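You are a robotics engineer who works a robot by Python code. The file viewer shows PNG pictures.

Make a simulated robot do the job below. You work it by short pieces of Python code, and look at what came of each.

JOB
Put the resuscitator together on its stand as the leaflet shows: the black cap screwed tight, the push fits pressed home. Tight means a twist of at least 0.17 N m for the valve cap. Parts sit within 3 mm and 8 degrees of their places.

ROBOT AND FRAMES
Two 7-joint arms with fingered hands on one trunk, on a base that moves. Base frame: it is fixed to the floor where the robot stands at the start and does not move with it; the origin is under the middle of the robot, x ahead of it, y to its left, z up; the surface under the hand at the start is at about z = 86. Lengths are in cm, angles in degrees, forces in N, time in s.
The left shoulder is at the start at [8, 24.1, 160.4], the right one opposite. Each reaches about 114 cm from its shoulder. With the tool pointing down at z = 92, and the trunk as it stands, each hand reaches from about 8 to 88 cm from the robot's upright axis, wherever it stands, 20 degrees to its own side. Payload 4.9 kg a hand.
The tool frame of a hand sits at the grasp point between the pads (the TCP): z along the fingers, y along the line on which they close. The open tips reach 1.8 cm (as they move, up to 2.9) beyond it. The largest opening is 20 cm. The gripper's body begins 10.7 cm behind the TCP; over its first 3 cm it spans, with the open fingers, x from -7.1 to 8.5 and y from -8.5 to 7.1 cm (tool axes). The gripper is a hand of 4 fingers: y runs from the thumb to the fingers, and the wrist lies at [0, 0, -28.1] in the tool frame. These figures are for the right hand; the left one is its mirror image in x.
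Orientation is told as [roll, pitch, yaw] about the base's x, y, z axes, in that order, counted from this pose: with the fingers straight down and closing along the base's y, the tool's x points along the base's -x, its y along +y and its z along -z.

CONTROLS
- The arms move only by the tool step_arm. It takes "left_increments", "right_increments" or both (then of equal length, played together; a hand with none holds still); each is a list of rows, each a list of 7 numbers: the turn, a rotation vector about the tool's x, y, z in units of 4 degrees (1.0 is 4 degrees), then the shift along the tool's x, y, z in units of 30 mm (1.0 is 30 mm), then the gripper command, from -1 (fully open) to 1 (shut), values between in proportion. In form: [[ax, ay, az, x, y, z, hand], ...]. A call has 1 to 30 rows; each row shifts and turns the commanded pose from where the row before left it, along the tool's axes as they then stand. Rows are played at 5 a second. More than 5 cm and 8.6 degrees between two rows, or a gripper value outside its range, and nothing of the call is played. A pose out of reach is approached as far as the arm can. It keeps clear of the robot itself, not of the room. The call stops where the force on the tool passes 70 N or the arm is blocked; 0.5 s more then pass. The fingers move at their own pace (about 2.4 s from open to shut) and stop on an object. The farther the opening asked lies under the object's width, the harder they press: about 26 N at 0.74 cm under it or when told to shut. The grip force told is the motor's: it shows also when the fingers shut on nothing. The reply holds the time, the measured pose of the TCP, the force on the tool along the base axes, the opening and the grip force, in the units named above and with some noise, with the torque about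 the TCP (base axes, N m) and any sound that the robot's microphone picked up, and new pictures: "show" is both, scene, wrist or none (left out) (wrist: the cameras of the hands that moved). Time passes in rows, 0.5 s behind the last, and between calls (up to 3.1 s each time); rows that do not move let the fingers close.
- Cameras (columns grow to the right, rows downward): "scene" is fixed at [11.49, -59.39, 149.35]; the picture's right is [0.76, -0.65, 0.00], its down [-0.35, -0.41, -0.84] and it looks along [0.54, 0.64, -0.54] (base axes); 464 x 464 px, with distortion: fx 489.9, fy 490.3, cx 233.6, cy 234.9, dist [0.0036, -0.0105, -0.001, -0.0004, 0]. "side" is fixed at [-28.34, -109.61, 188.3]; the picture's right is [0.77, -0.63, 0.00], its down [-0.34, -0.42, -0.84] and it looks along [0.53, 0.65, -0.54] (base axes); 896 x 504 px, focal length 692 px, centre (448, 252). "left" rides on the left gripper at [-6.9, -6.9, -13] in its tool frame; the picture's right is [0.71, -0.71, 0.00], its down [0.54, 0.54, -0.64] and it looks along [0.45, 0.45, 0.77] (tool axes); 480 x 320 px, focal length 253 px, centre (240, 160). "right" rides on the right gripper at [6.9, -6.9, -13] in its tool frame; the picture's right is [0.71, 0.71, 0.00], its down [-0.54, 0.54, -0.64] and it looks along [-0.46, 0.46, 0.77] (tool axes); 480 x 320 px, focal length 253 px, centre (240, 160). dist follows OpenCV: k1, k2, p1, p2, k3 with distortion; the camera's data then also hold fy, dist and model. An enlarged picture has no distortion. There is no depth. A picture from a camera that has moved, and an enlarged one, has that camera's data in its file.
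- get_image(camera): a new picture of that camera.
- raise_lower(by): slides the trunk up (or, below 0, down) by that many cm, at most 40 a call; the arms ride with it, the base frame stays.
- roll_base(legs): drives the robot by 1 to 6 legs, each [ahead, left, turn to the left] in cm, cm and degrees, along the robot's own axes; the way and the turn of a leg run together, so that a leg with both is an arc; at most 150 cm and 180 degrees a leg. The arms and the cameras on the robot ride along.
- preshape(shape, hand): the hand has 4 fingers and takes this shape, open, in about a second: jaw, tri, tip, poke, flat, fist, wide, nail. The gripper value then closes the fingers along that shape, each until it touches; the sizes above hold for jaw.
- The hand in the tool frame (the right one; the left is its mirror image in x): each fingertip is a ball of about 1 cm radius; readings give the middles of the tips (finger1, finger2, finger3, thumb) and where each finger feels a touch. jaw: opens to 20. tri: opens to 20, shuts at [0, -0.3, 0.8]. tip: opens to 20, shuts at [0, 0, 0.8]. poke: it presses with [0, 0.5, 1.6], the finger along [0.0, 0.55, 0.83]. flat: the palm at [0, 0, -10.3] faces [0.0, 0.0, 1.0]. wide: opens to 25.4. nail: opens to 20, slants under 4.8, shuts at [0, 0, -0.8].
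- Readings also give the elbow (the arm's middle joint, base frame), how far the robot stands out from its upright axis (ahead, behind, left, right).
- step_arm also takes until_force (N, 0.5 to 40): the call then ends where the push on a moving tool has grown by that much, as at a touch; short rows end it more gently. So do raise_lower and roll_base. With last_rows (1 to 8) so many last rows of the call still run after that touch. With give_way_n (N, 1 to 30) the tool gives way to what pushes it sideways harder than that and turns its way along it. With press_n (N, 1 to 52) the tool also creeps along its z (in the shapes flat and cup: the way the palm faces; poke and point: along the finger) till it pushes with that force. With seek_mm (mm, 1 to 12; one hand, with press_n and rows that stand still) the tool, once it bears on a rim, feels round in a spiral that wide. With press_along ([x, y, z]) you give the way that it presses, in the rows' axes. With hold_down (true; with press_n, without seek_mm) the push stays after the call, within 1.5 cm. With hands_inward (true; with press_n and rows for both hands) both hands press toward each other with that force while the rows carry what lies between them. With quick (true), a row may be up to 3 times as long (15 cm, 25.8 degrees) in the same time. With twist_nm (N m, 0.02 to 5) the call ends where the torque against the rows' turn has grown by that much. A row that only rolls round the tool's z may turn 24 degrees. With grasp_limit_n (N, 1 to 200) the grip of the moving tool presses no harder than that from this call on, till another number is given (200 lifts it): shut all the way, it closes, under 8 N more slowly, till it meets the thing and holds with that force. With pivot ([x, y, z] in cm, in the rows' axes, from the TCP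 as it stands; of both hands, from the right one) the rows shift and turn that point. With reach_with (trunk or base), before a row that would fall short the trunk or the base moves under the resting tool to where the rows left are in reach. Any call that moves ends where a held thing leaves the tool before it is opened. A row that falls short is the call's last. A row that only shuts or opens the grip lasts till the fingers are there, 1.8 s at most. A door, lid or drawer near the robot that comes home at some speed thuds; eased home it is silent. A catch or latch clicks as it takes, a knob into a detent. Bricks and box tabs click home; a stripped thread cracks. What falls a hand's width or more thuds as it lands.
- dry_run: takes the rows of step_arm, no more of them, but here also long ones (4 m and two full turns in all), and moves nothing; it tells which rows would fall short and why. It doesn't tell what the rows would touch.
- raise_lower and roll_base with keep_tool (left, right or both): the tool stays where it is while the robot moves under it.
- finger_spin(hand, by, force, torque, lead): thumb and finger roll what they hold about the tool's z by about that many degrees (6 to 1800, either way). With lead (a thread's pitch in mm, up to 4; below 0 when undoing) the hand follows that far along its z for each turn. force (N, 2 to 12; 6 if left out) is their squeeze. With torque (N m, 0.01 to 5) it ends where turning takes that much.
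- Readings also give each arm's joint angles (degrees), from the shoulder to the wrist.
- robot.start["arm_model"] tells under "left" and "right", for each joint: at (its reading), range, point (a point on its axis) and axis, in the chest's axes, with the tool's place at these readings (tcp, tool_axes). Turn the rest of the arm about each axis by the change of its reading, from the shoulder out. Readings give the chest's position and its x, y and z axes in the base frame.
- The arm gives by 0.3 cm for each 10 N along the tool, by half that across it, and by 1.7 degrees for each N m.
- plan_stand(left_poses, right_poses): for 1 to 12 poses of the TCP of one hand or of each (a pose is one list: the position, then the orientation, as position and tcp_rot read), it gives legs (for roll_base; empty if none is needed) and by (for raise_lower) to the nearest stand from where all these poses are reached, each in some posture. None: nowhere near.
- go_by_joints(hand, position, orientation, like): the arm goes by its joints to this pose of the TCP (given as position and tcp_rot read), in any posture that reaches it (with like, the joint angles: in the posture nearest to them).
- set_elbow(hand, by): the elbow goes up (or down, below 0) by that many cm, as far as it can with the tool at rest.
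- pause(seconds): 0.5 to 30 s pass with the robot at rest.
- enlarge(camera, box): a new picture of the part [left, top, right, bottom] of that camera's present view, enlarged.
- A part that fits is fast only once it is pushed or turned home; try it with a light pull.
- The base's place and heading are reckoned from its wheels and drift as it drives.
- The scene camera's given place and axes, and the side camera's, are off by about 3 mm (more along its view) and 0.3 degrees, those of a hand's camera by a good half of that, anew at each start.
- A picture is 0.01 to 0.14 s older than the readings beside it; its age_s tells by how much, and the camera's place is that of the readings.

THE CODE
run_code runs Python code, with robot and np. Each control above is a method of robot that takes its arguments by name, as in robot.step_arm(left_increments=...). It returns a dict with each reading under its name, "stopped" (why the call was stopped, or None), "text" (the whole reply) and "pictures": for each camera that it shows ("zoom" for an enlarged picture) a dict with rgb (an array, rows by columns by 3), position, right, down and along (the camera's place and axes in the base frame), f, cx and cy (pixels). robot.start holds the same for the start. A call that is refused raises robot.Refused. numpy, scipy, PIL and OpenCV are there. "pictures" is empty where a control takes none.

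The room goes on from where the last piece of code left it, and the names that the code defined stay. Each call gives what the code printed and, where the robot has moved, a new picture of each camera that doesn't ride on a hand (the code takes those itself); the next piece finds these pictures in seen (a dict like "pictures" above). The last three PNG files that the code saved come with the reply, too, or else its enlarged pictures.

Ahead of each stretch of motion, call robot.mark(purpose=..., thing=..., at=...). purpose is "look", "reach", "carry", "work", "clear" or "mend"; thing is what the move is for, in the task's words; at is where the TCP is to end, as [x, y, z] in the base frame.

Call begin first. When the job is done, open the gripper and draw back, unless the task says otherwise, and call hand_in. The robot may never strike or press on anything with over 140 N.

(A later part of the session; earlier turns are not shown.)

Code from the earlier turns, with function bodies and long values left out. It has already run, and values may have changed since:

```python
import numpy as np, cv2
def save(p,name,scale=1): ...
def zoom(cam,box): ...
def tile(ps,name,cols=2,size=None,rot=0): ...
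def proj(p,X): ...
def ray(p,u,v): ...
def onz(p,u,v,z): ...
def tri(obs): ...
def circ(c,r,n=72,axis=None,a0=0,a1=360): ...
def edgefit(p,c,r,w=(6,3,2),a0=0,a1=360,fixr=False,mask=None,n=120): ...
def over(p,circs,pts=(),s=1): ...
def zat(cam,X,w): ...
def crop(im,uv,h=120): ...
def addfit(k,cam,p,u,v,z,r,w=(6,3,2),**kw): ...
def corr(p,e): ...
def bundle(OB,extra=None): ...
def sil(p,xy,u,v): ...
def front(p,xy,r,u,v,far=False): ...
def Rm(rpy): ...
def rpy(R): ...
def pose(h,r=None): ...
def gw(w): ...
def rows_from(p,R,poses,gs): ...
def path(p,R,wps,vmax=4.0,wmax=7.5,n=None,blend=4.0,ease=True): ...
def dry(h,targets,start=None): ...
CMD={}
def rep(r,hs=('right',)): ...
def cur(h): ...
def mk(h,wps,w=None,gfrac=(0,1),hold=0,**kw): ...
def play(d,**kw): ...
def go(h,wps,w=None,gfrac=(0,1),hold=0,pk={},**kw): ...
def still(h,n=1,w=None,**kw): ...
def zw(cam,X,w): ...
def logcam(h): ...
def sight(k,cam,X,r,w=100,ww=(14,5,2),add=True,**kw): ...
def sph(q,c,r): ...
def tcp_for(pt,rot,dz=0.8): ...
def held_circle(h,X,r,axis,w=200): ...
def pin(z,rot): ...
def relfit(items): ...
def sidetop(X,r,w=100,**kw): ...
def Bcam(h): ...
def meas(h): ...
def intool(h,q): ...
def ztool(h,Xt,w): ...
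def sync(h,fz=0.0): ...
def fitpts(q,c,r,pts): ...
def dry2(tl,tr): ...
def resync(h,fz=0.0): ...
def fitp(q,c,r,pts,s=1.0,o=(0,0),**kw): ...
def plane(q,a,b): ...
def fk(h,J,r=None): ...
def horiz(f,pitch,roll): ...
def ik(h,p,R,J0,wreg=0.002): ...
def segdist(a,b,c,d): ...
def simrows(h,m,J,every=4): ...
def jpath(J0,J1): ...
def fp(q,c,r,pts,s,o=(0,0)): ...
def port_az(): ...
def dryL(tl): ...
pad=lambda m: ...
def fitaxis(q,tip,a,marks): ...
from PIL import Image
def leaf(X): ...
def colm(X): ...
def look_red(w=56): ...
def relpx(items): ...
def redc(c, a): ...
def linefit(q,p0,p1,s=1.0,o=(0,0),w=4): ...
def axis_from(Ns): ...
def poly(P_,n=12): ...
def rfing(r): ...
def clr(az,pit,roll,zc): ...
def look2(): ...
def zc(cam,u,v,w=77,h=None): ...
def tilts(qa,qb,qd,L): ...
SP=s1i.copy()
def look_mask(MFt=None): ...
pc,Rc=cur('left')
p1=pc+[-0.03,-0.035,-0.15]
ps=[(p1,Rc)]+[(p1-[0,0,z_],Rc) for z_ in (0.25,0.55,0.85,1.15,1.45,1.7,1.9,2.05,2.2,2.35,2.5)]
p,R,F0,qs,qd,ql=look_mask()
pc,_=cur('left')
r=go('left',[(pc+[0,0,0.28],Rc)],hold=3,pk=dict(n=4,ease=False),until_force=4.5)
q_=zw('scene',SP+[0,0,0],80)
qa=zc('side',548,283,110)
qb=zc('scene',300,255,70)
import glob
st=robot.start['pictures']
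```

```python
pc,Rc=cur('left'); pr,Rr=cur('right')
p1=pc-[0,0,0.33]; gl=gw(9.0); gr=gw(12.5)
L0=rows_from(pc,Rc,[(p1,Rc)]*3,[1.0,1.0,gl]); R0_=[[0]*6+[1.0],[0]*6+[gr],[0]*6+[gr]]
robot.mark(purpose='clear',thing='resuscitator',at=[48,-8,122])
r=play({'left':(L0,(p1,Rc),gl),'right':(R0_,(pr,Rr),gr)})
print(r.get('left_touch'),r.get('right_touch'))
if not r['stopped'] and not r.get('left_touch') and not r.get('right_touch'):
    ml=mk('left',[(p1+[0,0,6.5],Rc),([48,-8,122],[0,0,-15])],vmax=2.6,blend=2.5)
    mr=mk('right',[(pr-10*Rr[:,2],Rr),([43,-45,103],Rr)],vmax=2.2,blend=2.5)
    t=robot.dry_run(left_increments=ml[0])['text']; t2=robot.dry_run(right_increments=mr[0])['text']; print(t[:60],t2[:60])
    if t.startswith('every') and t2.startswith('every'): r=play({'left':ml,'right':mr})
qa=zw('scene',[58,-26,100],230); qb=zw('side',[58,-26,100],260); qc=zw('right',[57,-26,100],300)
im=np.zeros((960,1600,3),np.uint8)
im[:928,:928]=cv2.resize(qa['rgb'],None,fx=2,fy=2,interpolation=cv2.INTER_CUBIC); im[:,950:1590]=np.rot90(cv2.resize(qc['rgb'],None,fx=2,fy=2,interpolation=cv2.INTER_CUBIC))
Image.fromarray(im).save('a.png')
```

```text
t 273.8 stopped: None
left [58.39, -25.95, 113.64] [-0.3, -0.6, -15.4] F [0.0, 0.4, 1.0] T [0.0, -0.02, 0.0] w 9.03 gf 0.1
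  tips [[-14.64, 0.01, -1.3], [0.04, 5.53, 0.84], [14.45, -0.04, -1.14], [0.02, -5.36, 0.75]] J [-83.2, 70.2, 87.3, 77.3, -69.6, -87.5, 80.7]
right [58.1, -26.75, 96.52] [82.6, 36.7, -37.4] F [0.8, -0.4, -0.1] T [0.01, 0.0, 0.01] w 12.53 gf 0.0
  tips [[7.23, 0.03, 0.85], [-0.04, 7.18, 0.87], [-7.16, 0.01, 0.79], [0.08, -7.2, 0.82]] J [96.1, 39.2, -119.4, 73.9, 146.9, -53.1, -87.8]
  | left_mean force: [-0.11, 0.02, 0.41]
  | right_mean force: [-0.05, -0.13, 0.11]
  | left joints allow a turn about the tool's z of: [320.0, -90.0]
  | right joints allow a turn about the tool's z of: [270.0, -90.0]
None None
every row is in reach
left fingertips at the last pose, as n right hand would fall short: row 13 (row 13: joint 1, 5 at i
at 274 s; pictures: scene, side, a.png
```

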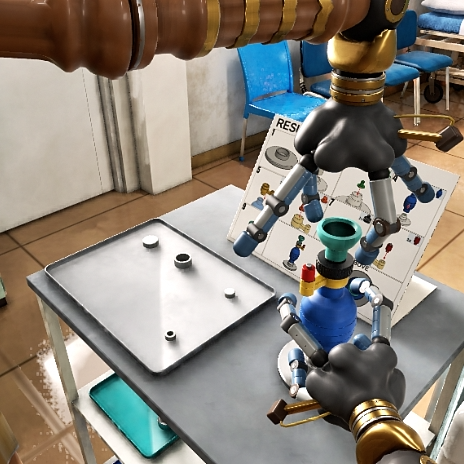

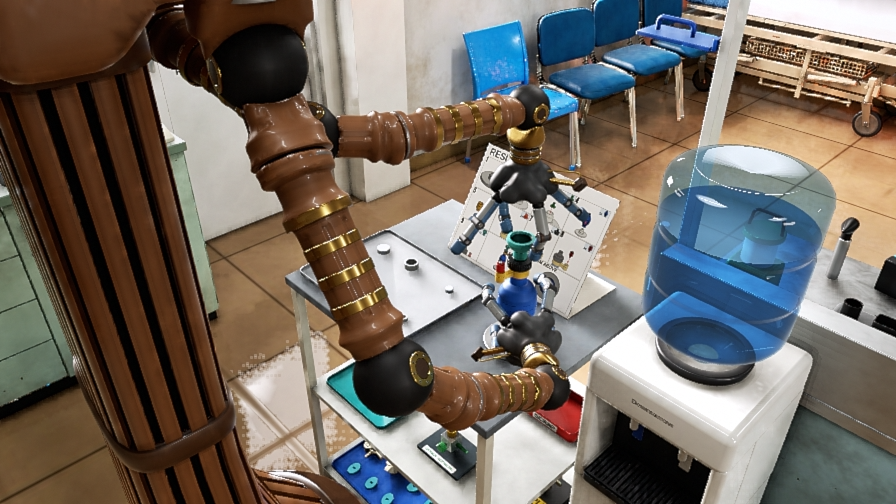

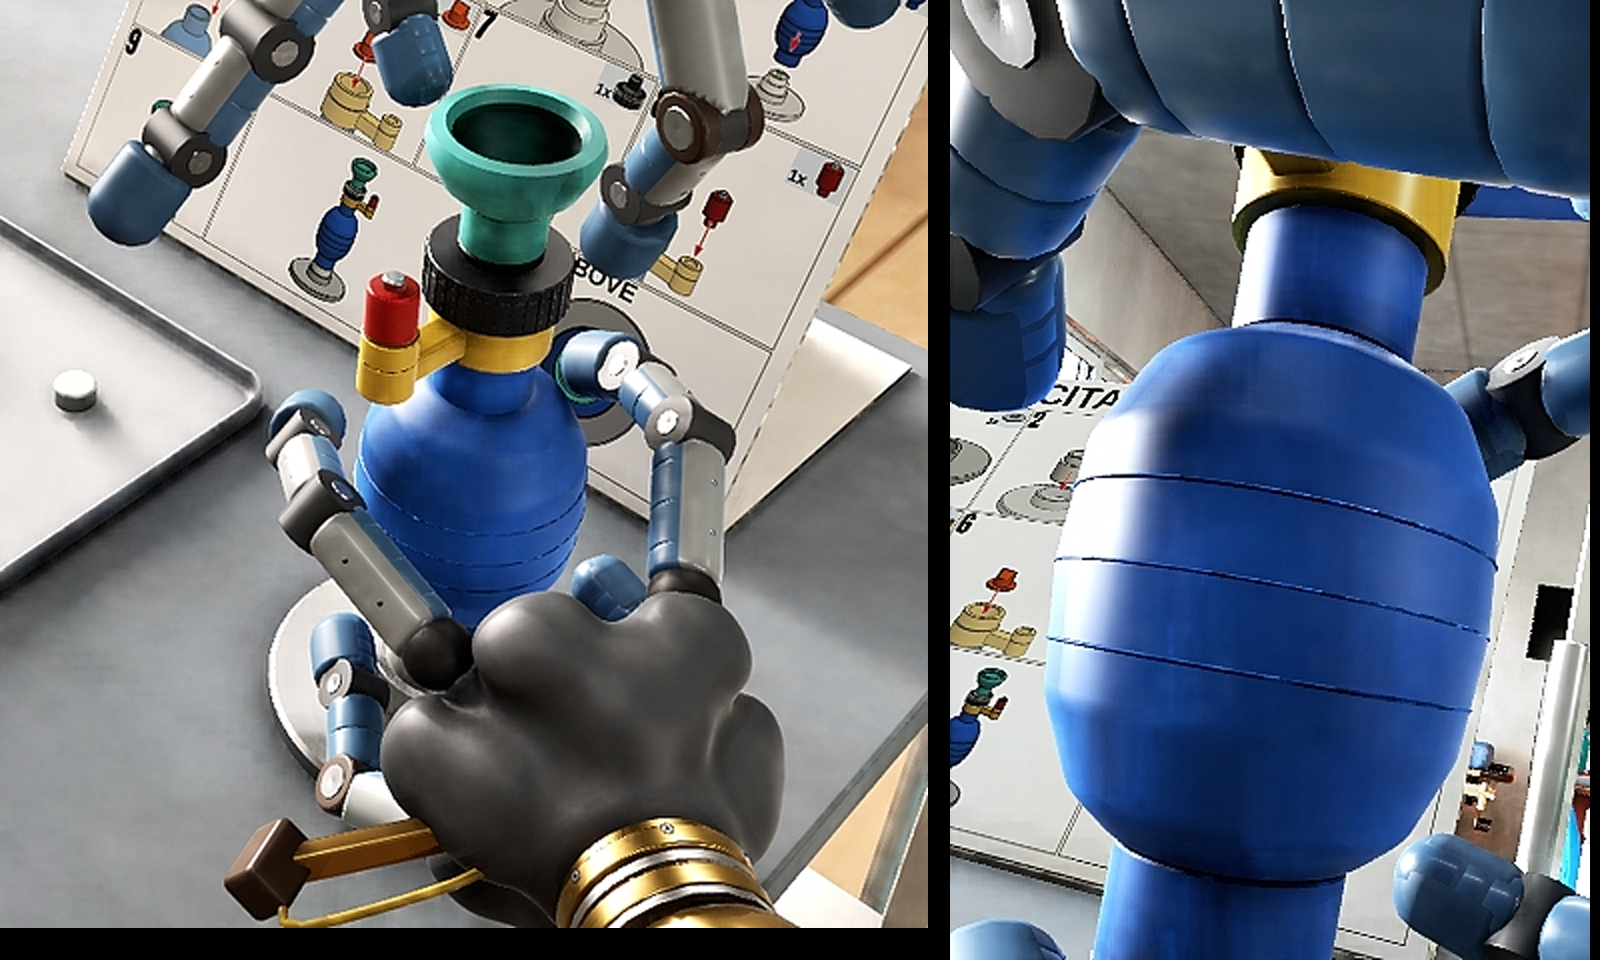

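```python
Rpk=Rm([84.1,44.6,-29.0])
mr=mk('right',[(pr-10*Rr[:,2],Rr),([44.0,-44.5,103.5],Rpk)],vmax=2.2,blend=2.5)
t2=robot.dry_run(right_increments=mr[0])['text']; print(t2[:200])
if t2.startswith('every'):
    robot.mark(purpose='clear',thing='resuscitator',at=[48,-8,122])
    r=play({'left':ml,'right':mr})
qa=zw('scene',[58,-26,100],230); qc=zw('right',[57,-26,100],280)
im=np.zeros((960,1600,3),np.uint8)
im[:928,:928]=cv2.resize(qa['rgb'],None,fx=2,fy=2,interpolation=cv2.INTER_CUBIC); im[:,950:1590]=np.rot90(cv2.resize(qc['rgb'],None,fx=2,fy=2,interpolation=cv2.INTER_CUBIC))
Image.fromarray(im).save('a.png')
```

```text
every row is in reach
right fingertips at the last pose, as now bent (base frame): [[39.7, -41.2, 108.4], [49.0, -45.5, 108.4], [48.8, -46.2, 98.2], [39.6, -42.0, 98.1]]
t 277.2 stopped: None
left [48.0, -7.93, 122.06] [0.0, 0.0, -15.3] F [-0.7, -0.8, -0.4] T [0.03, -0.02, 0.0] w 9.03 gf 0.0
  tips [[-14.64, 0.01, -1.3], [0.04, 5.53, 0.84], [14.46, 0.03, -1.19], [0.02, -5.36, 0.75]] J [-95.7, 69.1, 88.9, 118.1, -71.7, -100.6, 54.2]
right [43.98, -44.5, 103.28] [83.7, 44.2, -29.5] F [0.4, -0.2, 0.5] T [-0.03, -0.02, -0.01] w 12.53 gf 0.0
  tips [[7.23, 0.03, 0.85], [-0.04, 7.18, 0.87], [-7.16, 0.01, 0.79], [0.08, -7.2, 0.82]] J [106.5, 54.3, -122.1, 72.3, 151.7, -77.6, -81.7]
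  | left joints allow a turn about the tool's z of: [230.0, -40.0]
  | right joints allow a turn about the tool's z of: [260.0, -90.0]
at 277 s; pictures: scene, side, a.png
```

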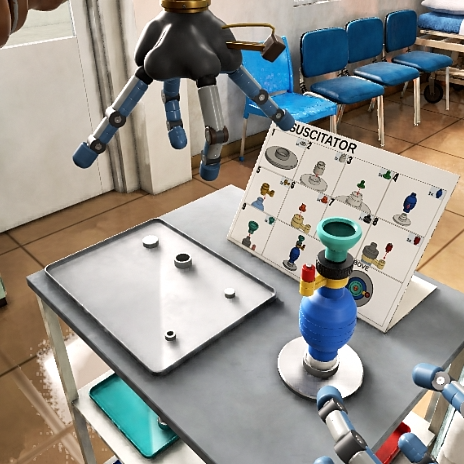

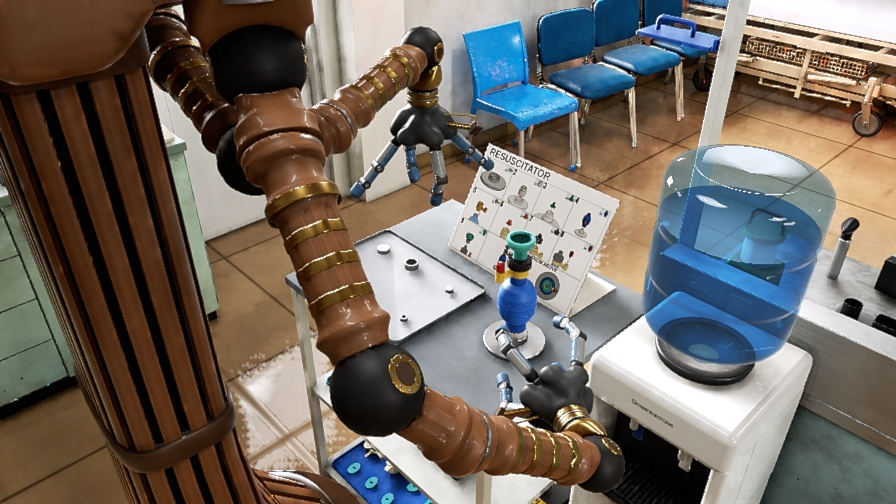

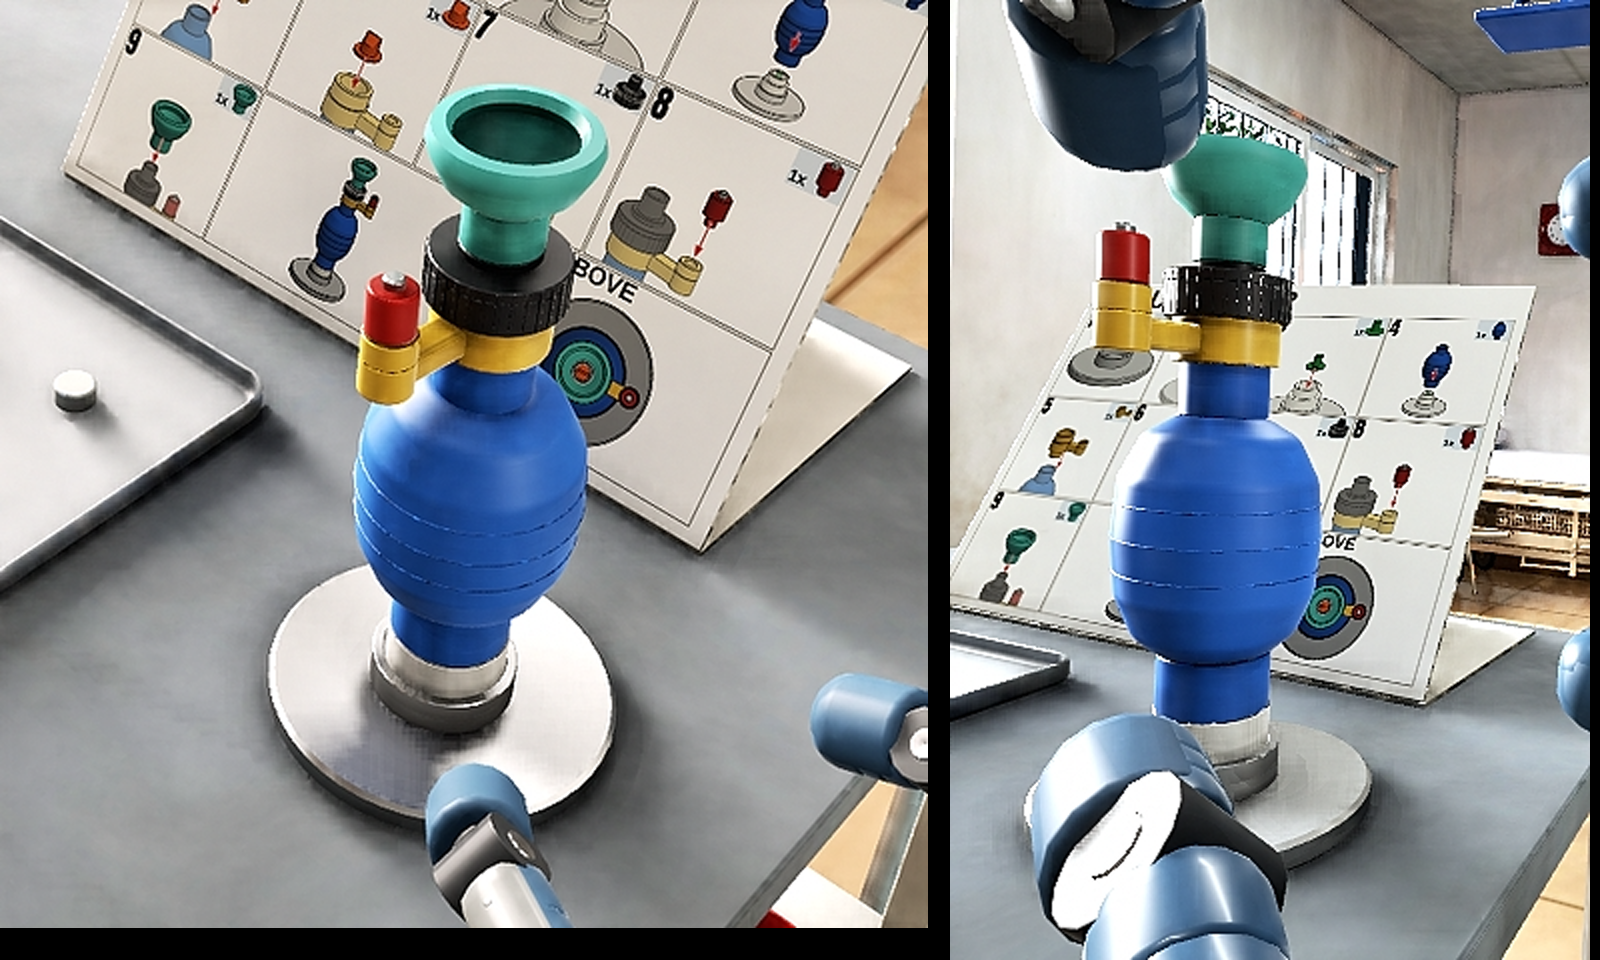

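```python
q1=zw('right',[56,-26,108.5],110); q2_=zw('right',[58.5,-26,90],110); q3=zw('scene',[58.5,-26,89],60)
im=np.zeros((960,1900,3),np.uint8)
im[:,:640]=np.rot90(cv2.resize(q1['rgb'],None,fx=2,fy=2,interpolation=cv2.INTER_CUBIC)); im[:,650:1290]=np.rot90(cv2.resize(q2_['rgb'],None,fx=2,fy=2,interpolation=cv2.INTER_CUBIC))
im[:580,1300:1880]=cv2.resize(q3['rgb'],(580,580),interpolation=cv2.INTER_CUBIC)
Image.fromarray(im).save('a.png')
now=robot.get_image(camera='scene')['pictures']['scene']['rgb']; s0=np.asarray(st['scene']['rgb'])
tile([s0,now,((s0.astype(float)+now)/2)],'b.png',3,size=1.35)
qt_=zw('scene',[58.5,-26,113.6],60); c_,r_,e_=edgefit(qt_,[58.5,-26.0,113.7],2.93,w=(8,3,2)); print('mask rim',c_,r_,e_)
qb_=zw('scene',[58.5,-26,87],130); c2,r2,e2=edgefit(q3,[58.5,-26.0,89.85],2.3,w=(6,3,2),a0=140,a1=290); print('housing rim',c2,r2,e2)
```

```text
mask rim [ 58.5664089  -25.99970377 113.7       ] 2.9026331297772607 0.2362006919885165
housing rim [ 58.84870671 -25.84583529  89.85      ] 2.3619258940010344 0.40204343063690684
at 277 s; pictures: a.png, b.png
```

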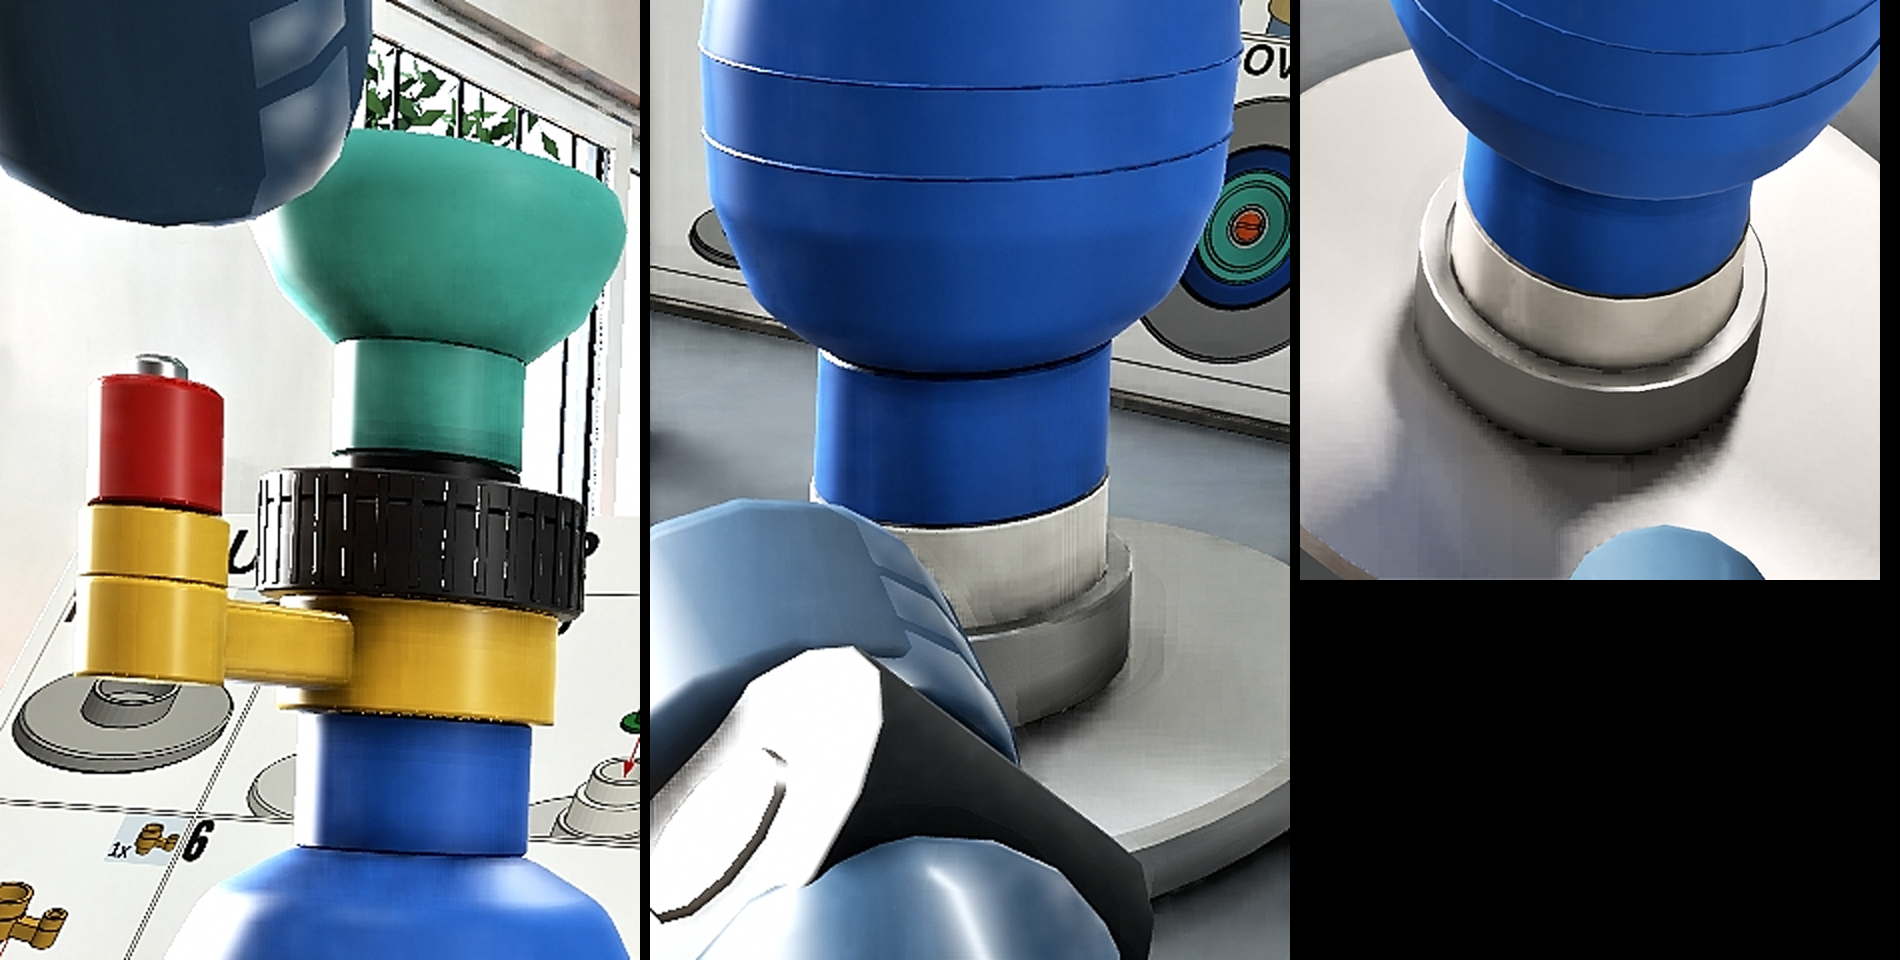

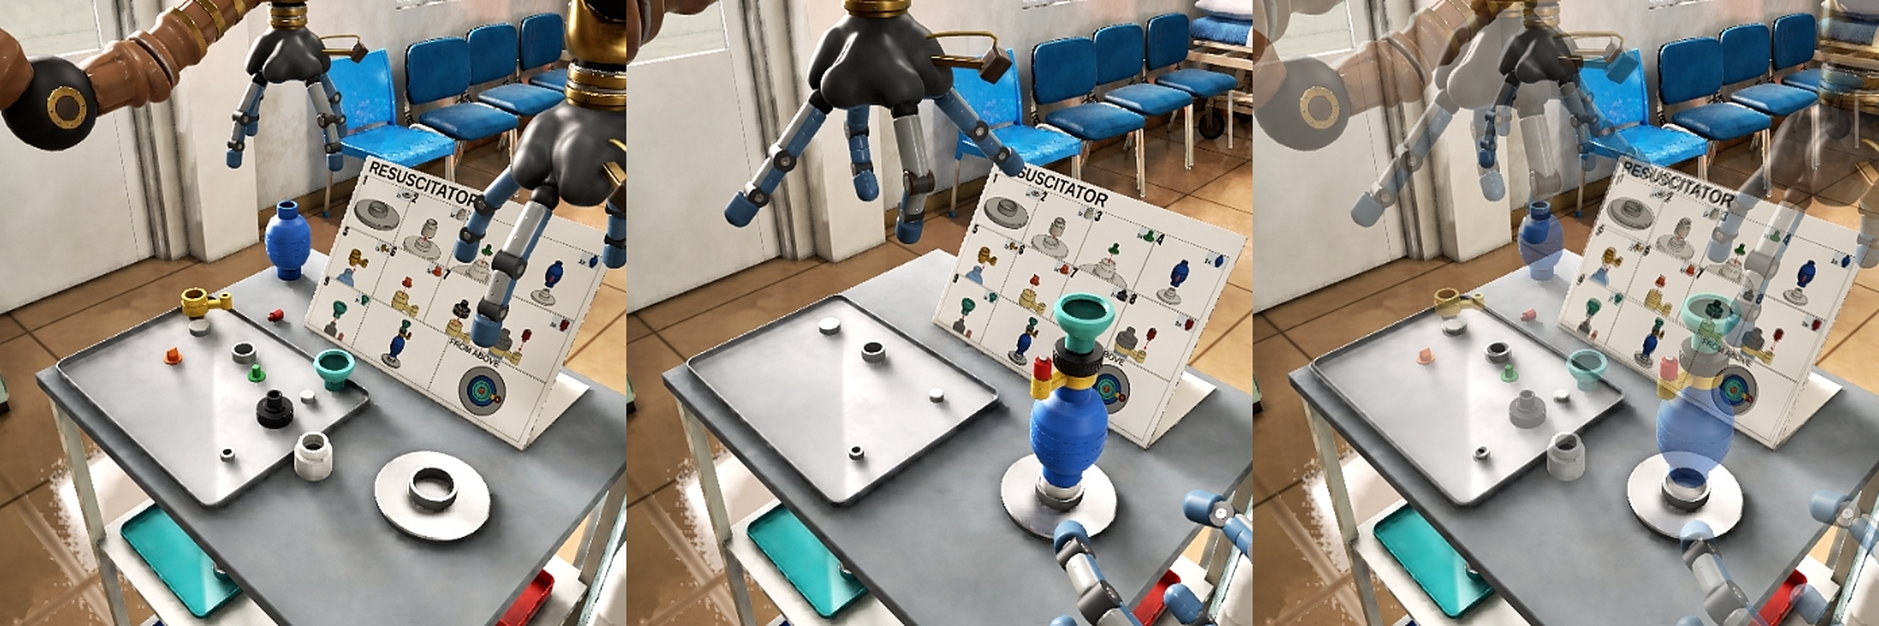

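Request:
hand_in()

```text
Handed in.
```

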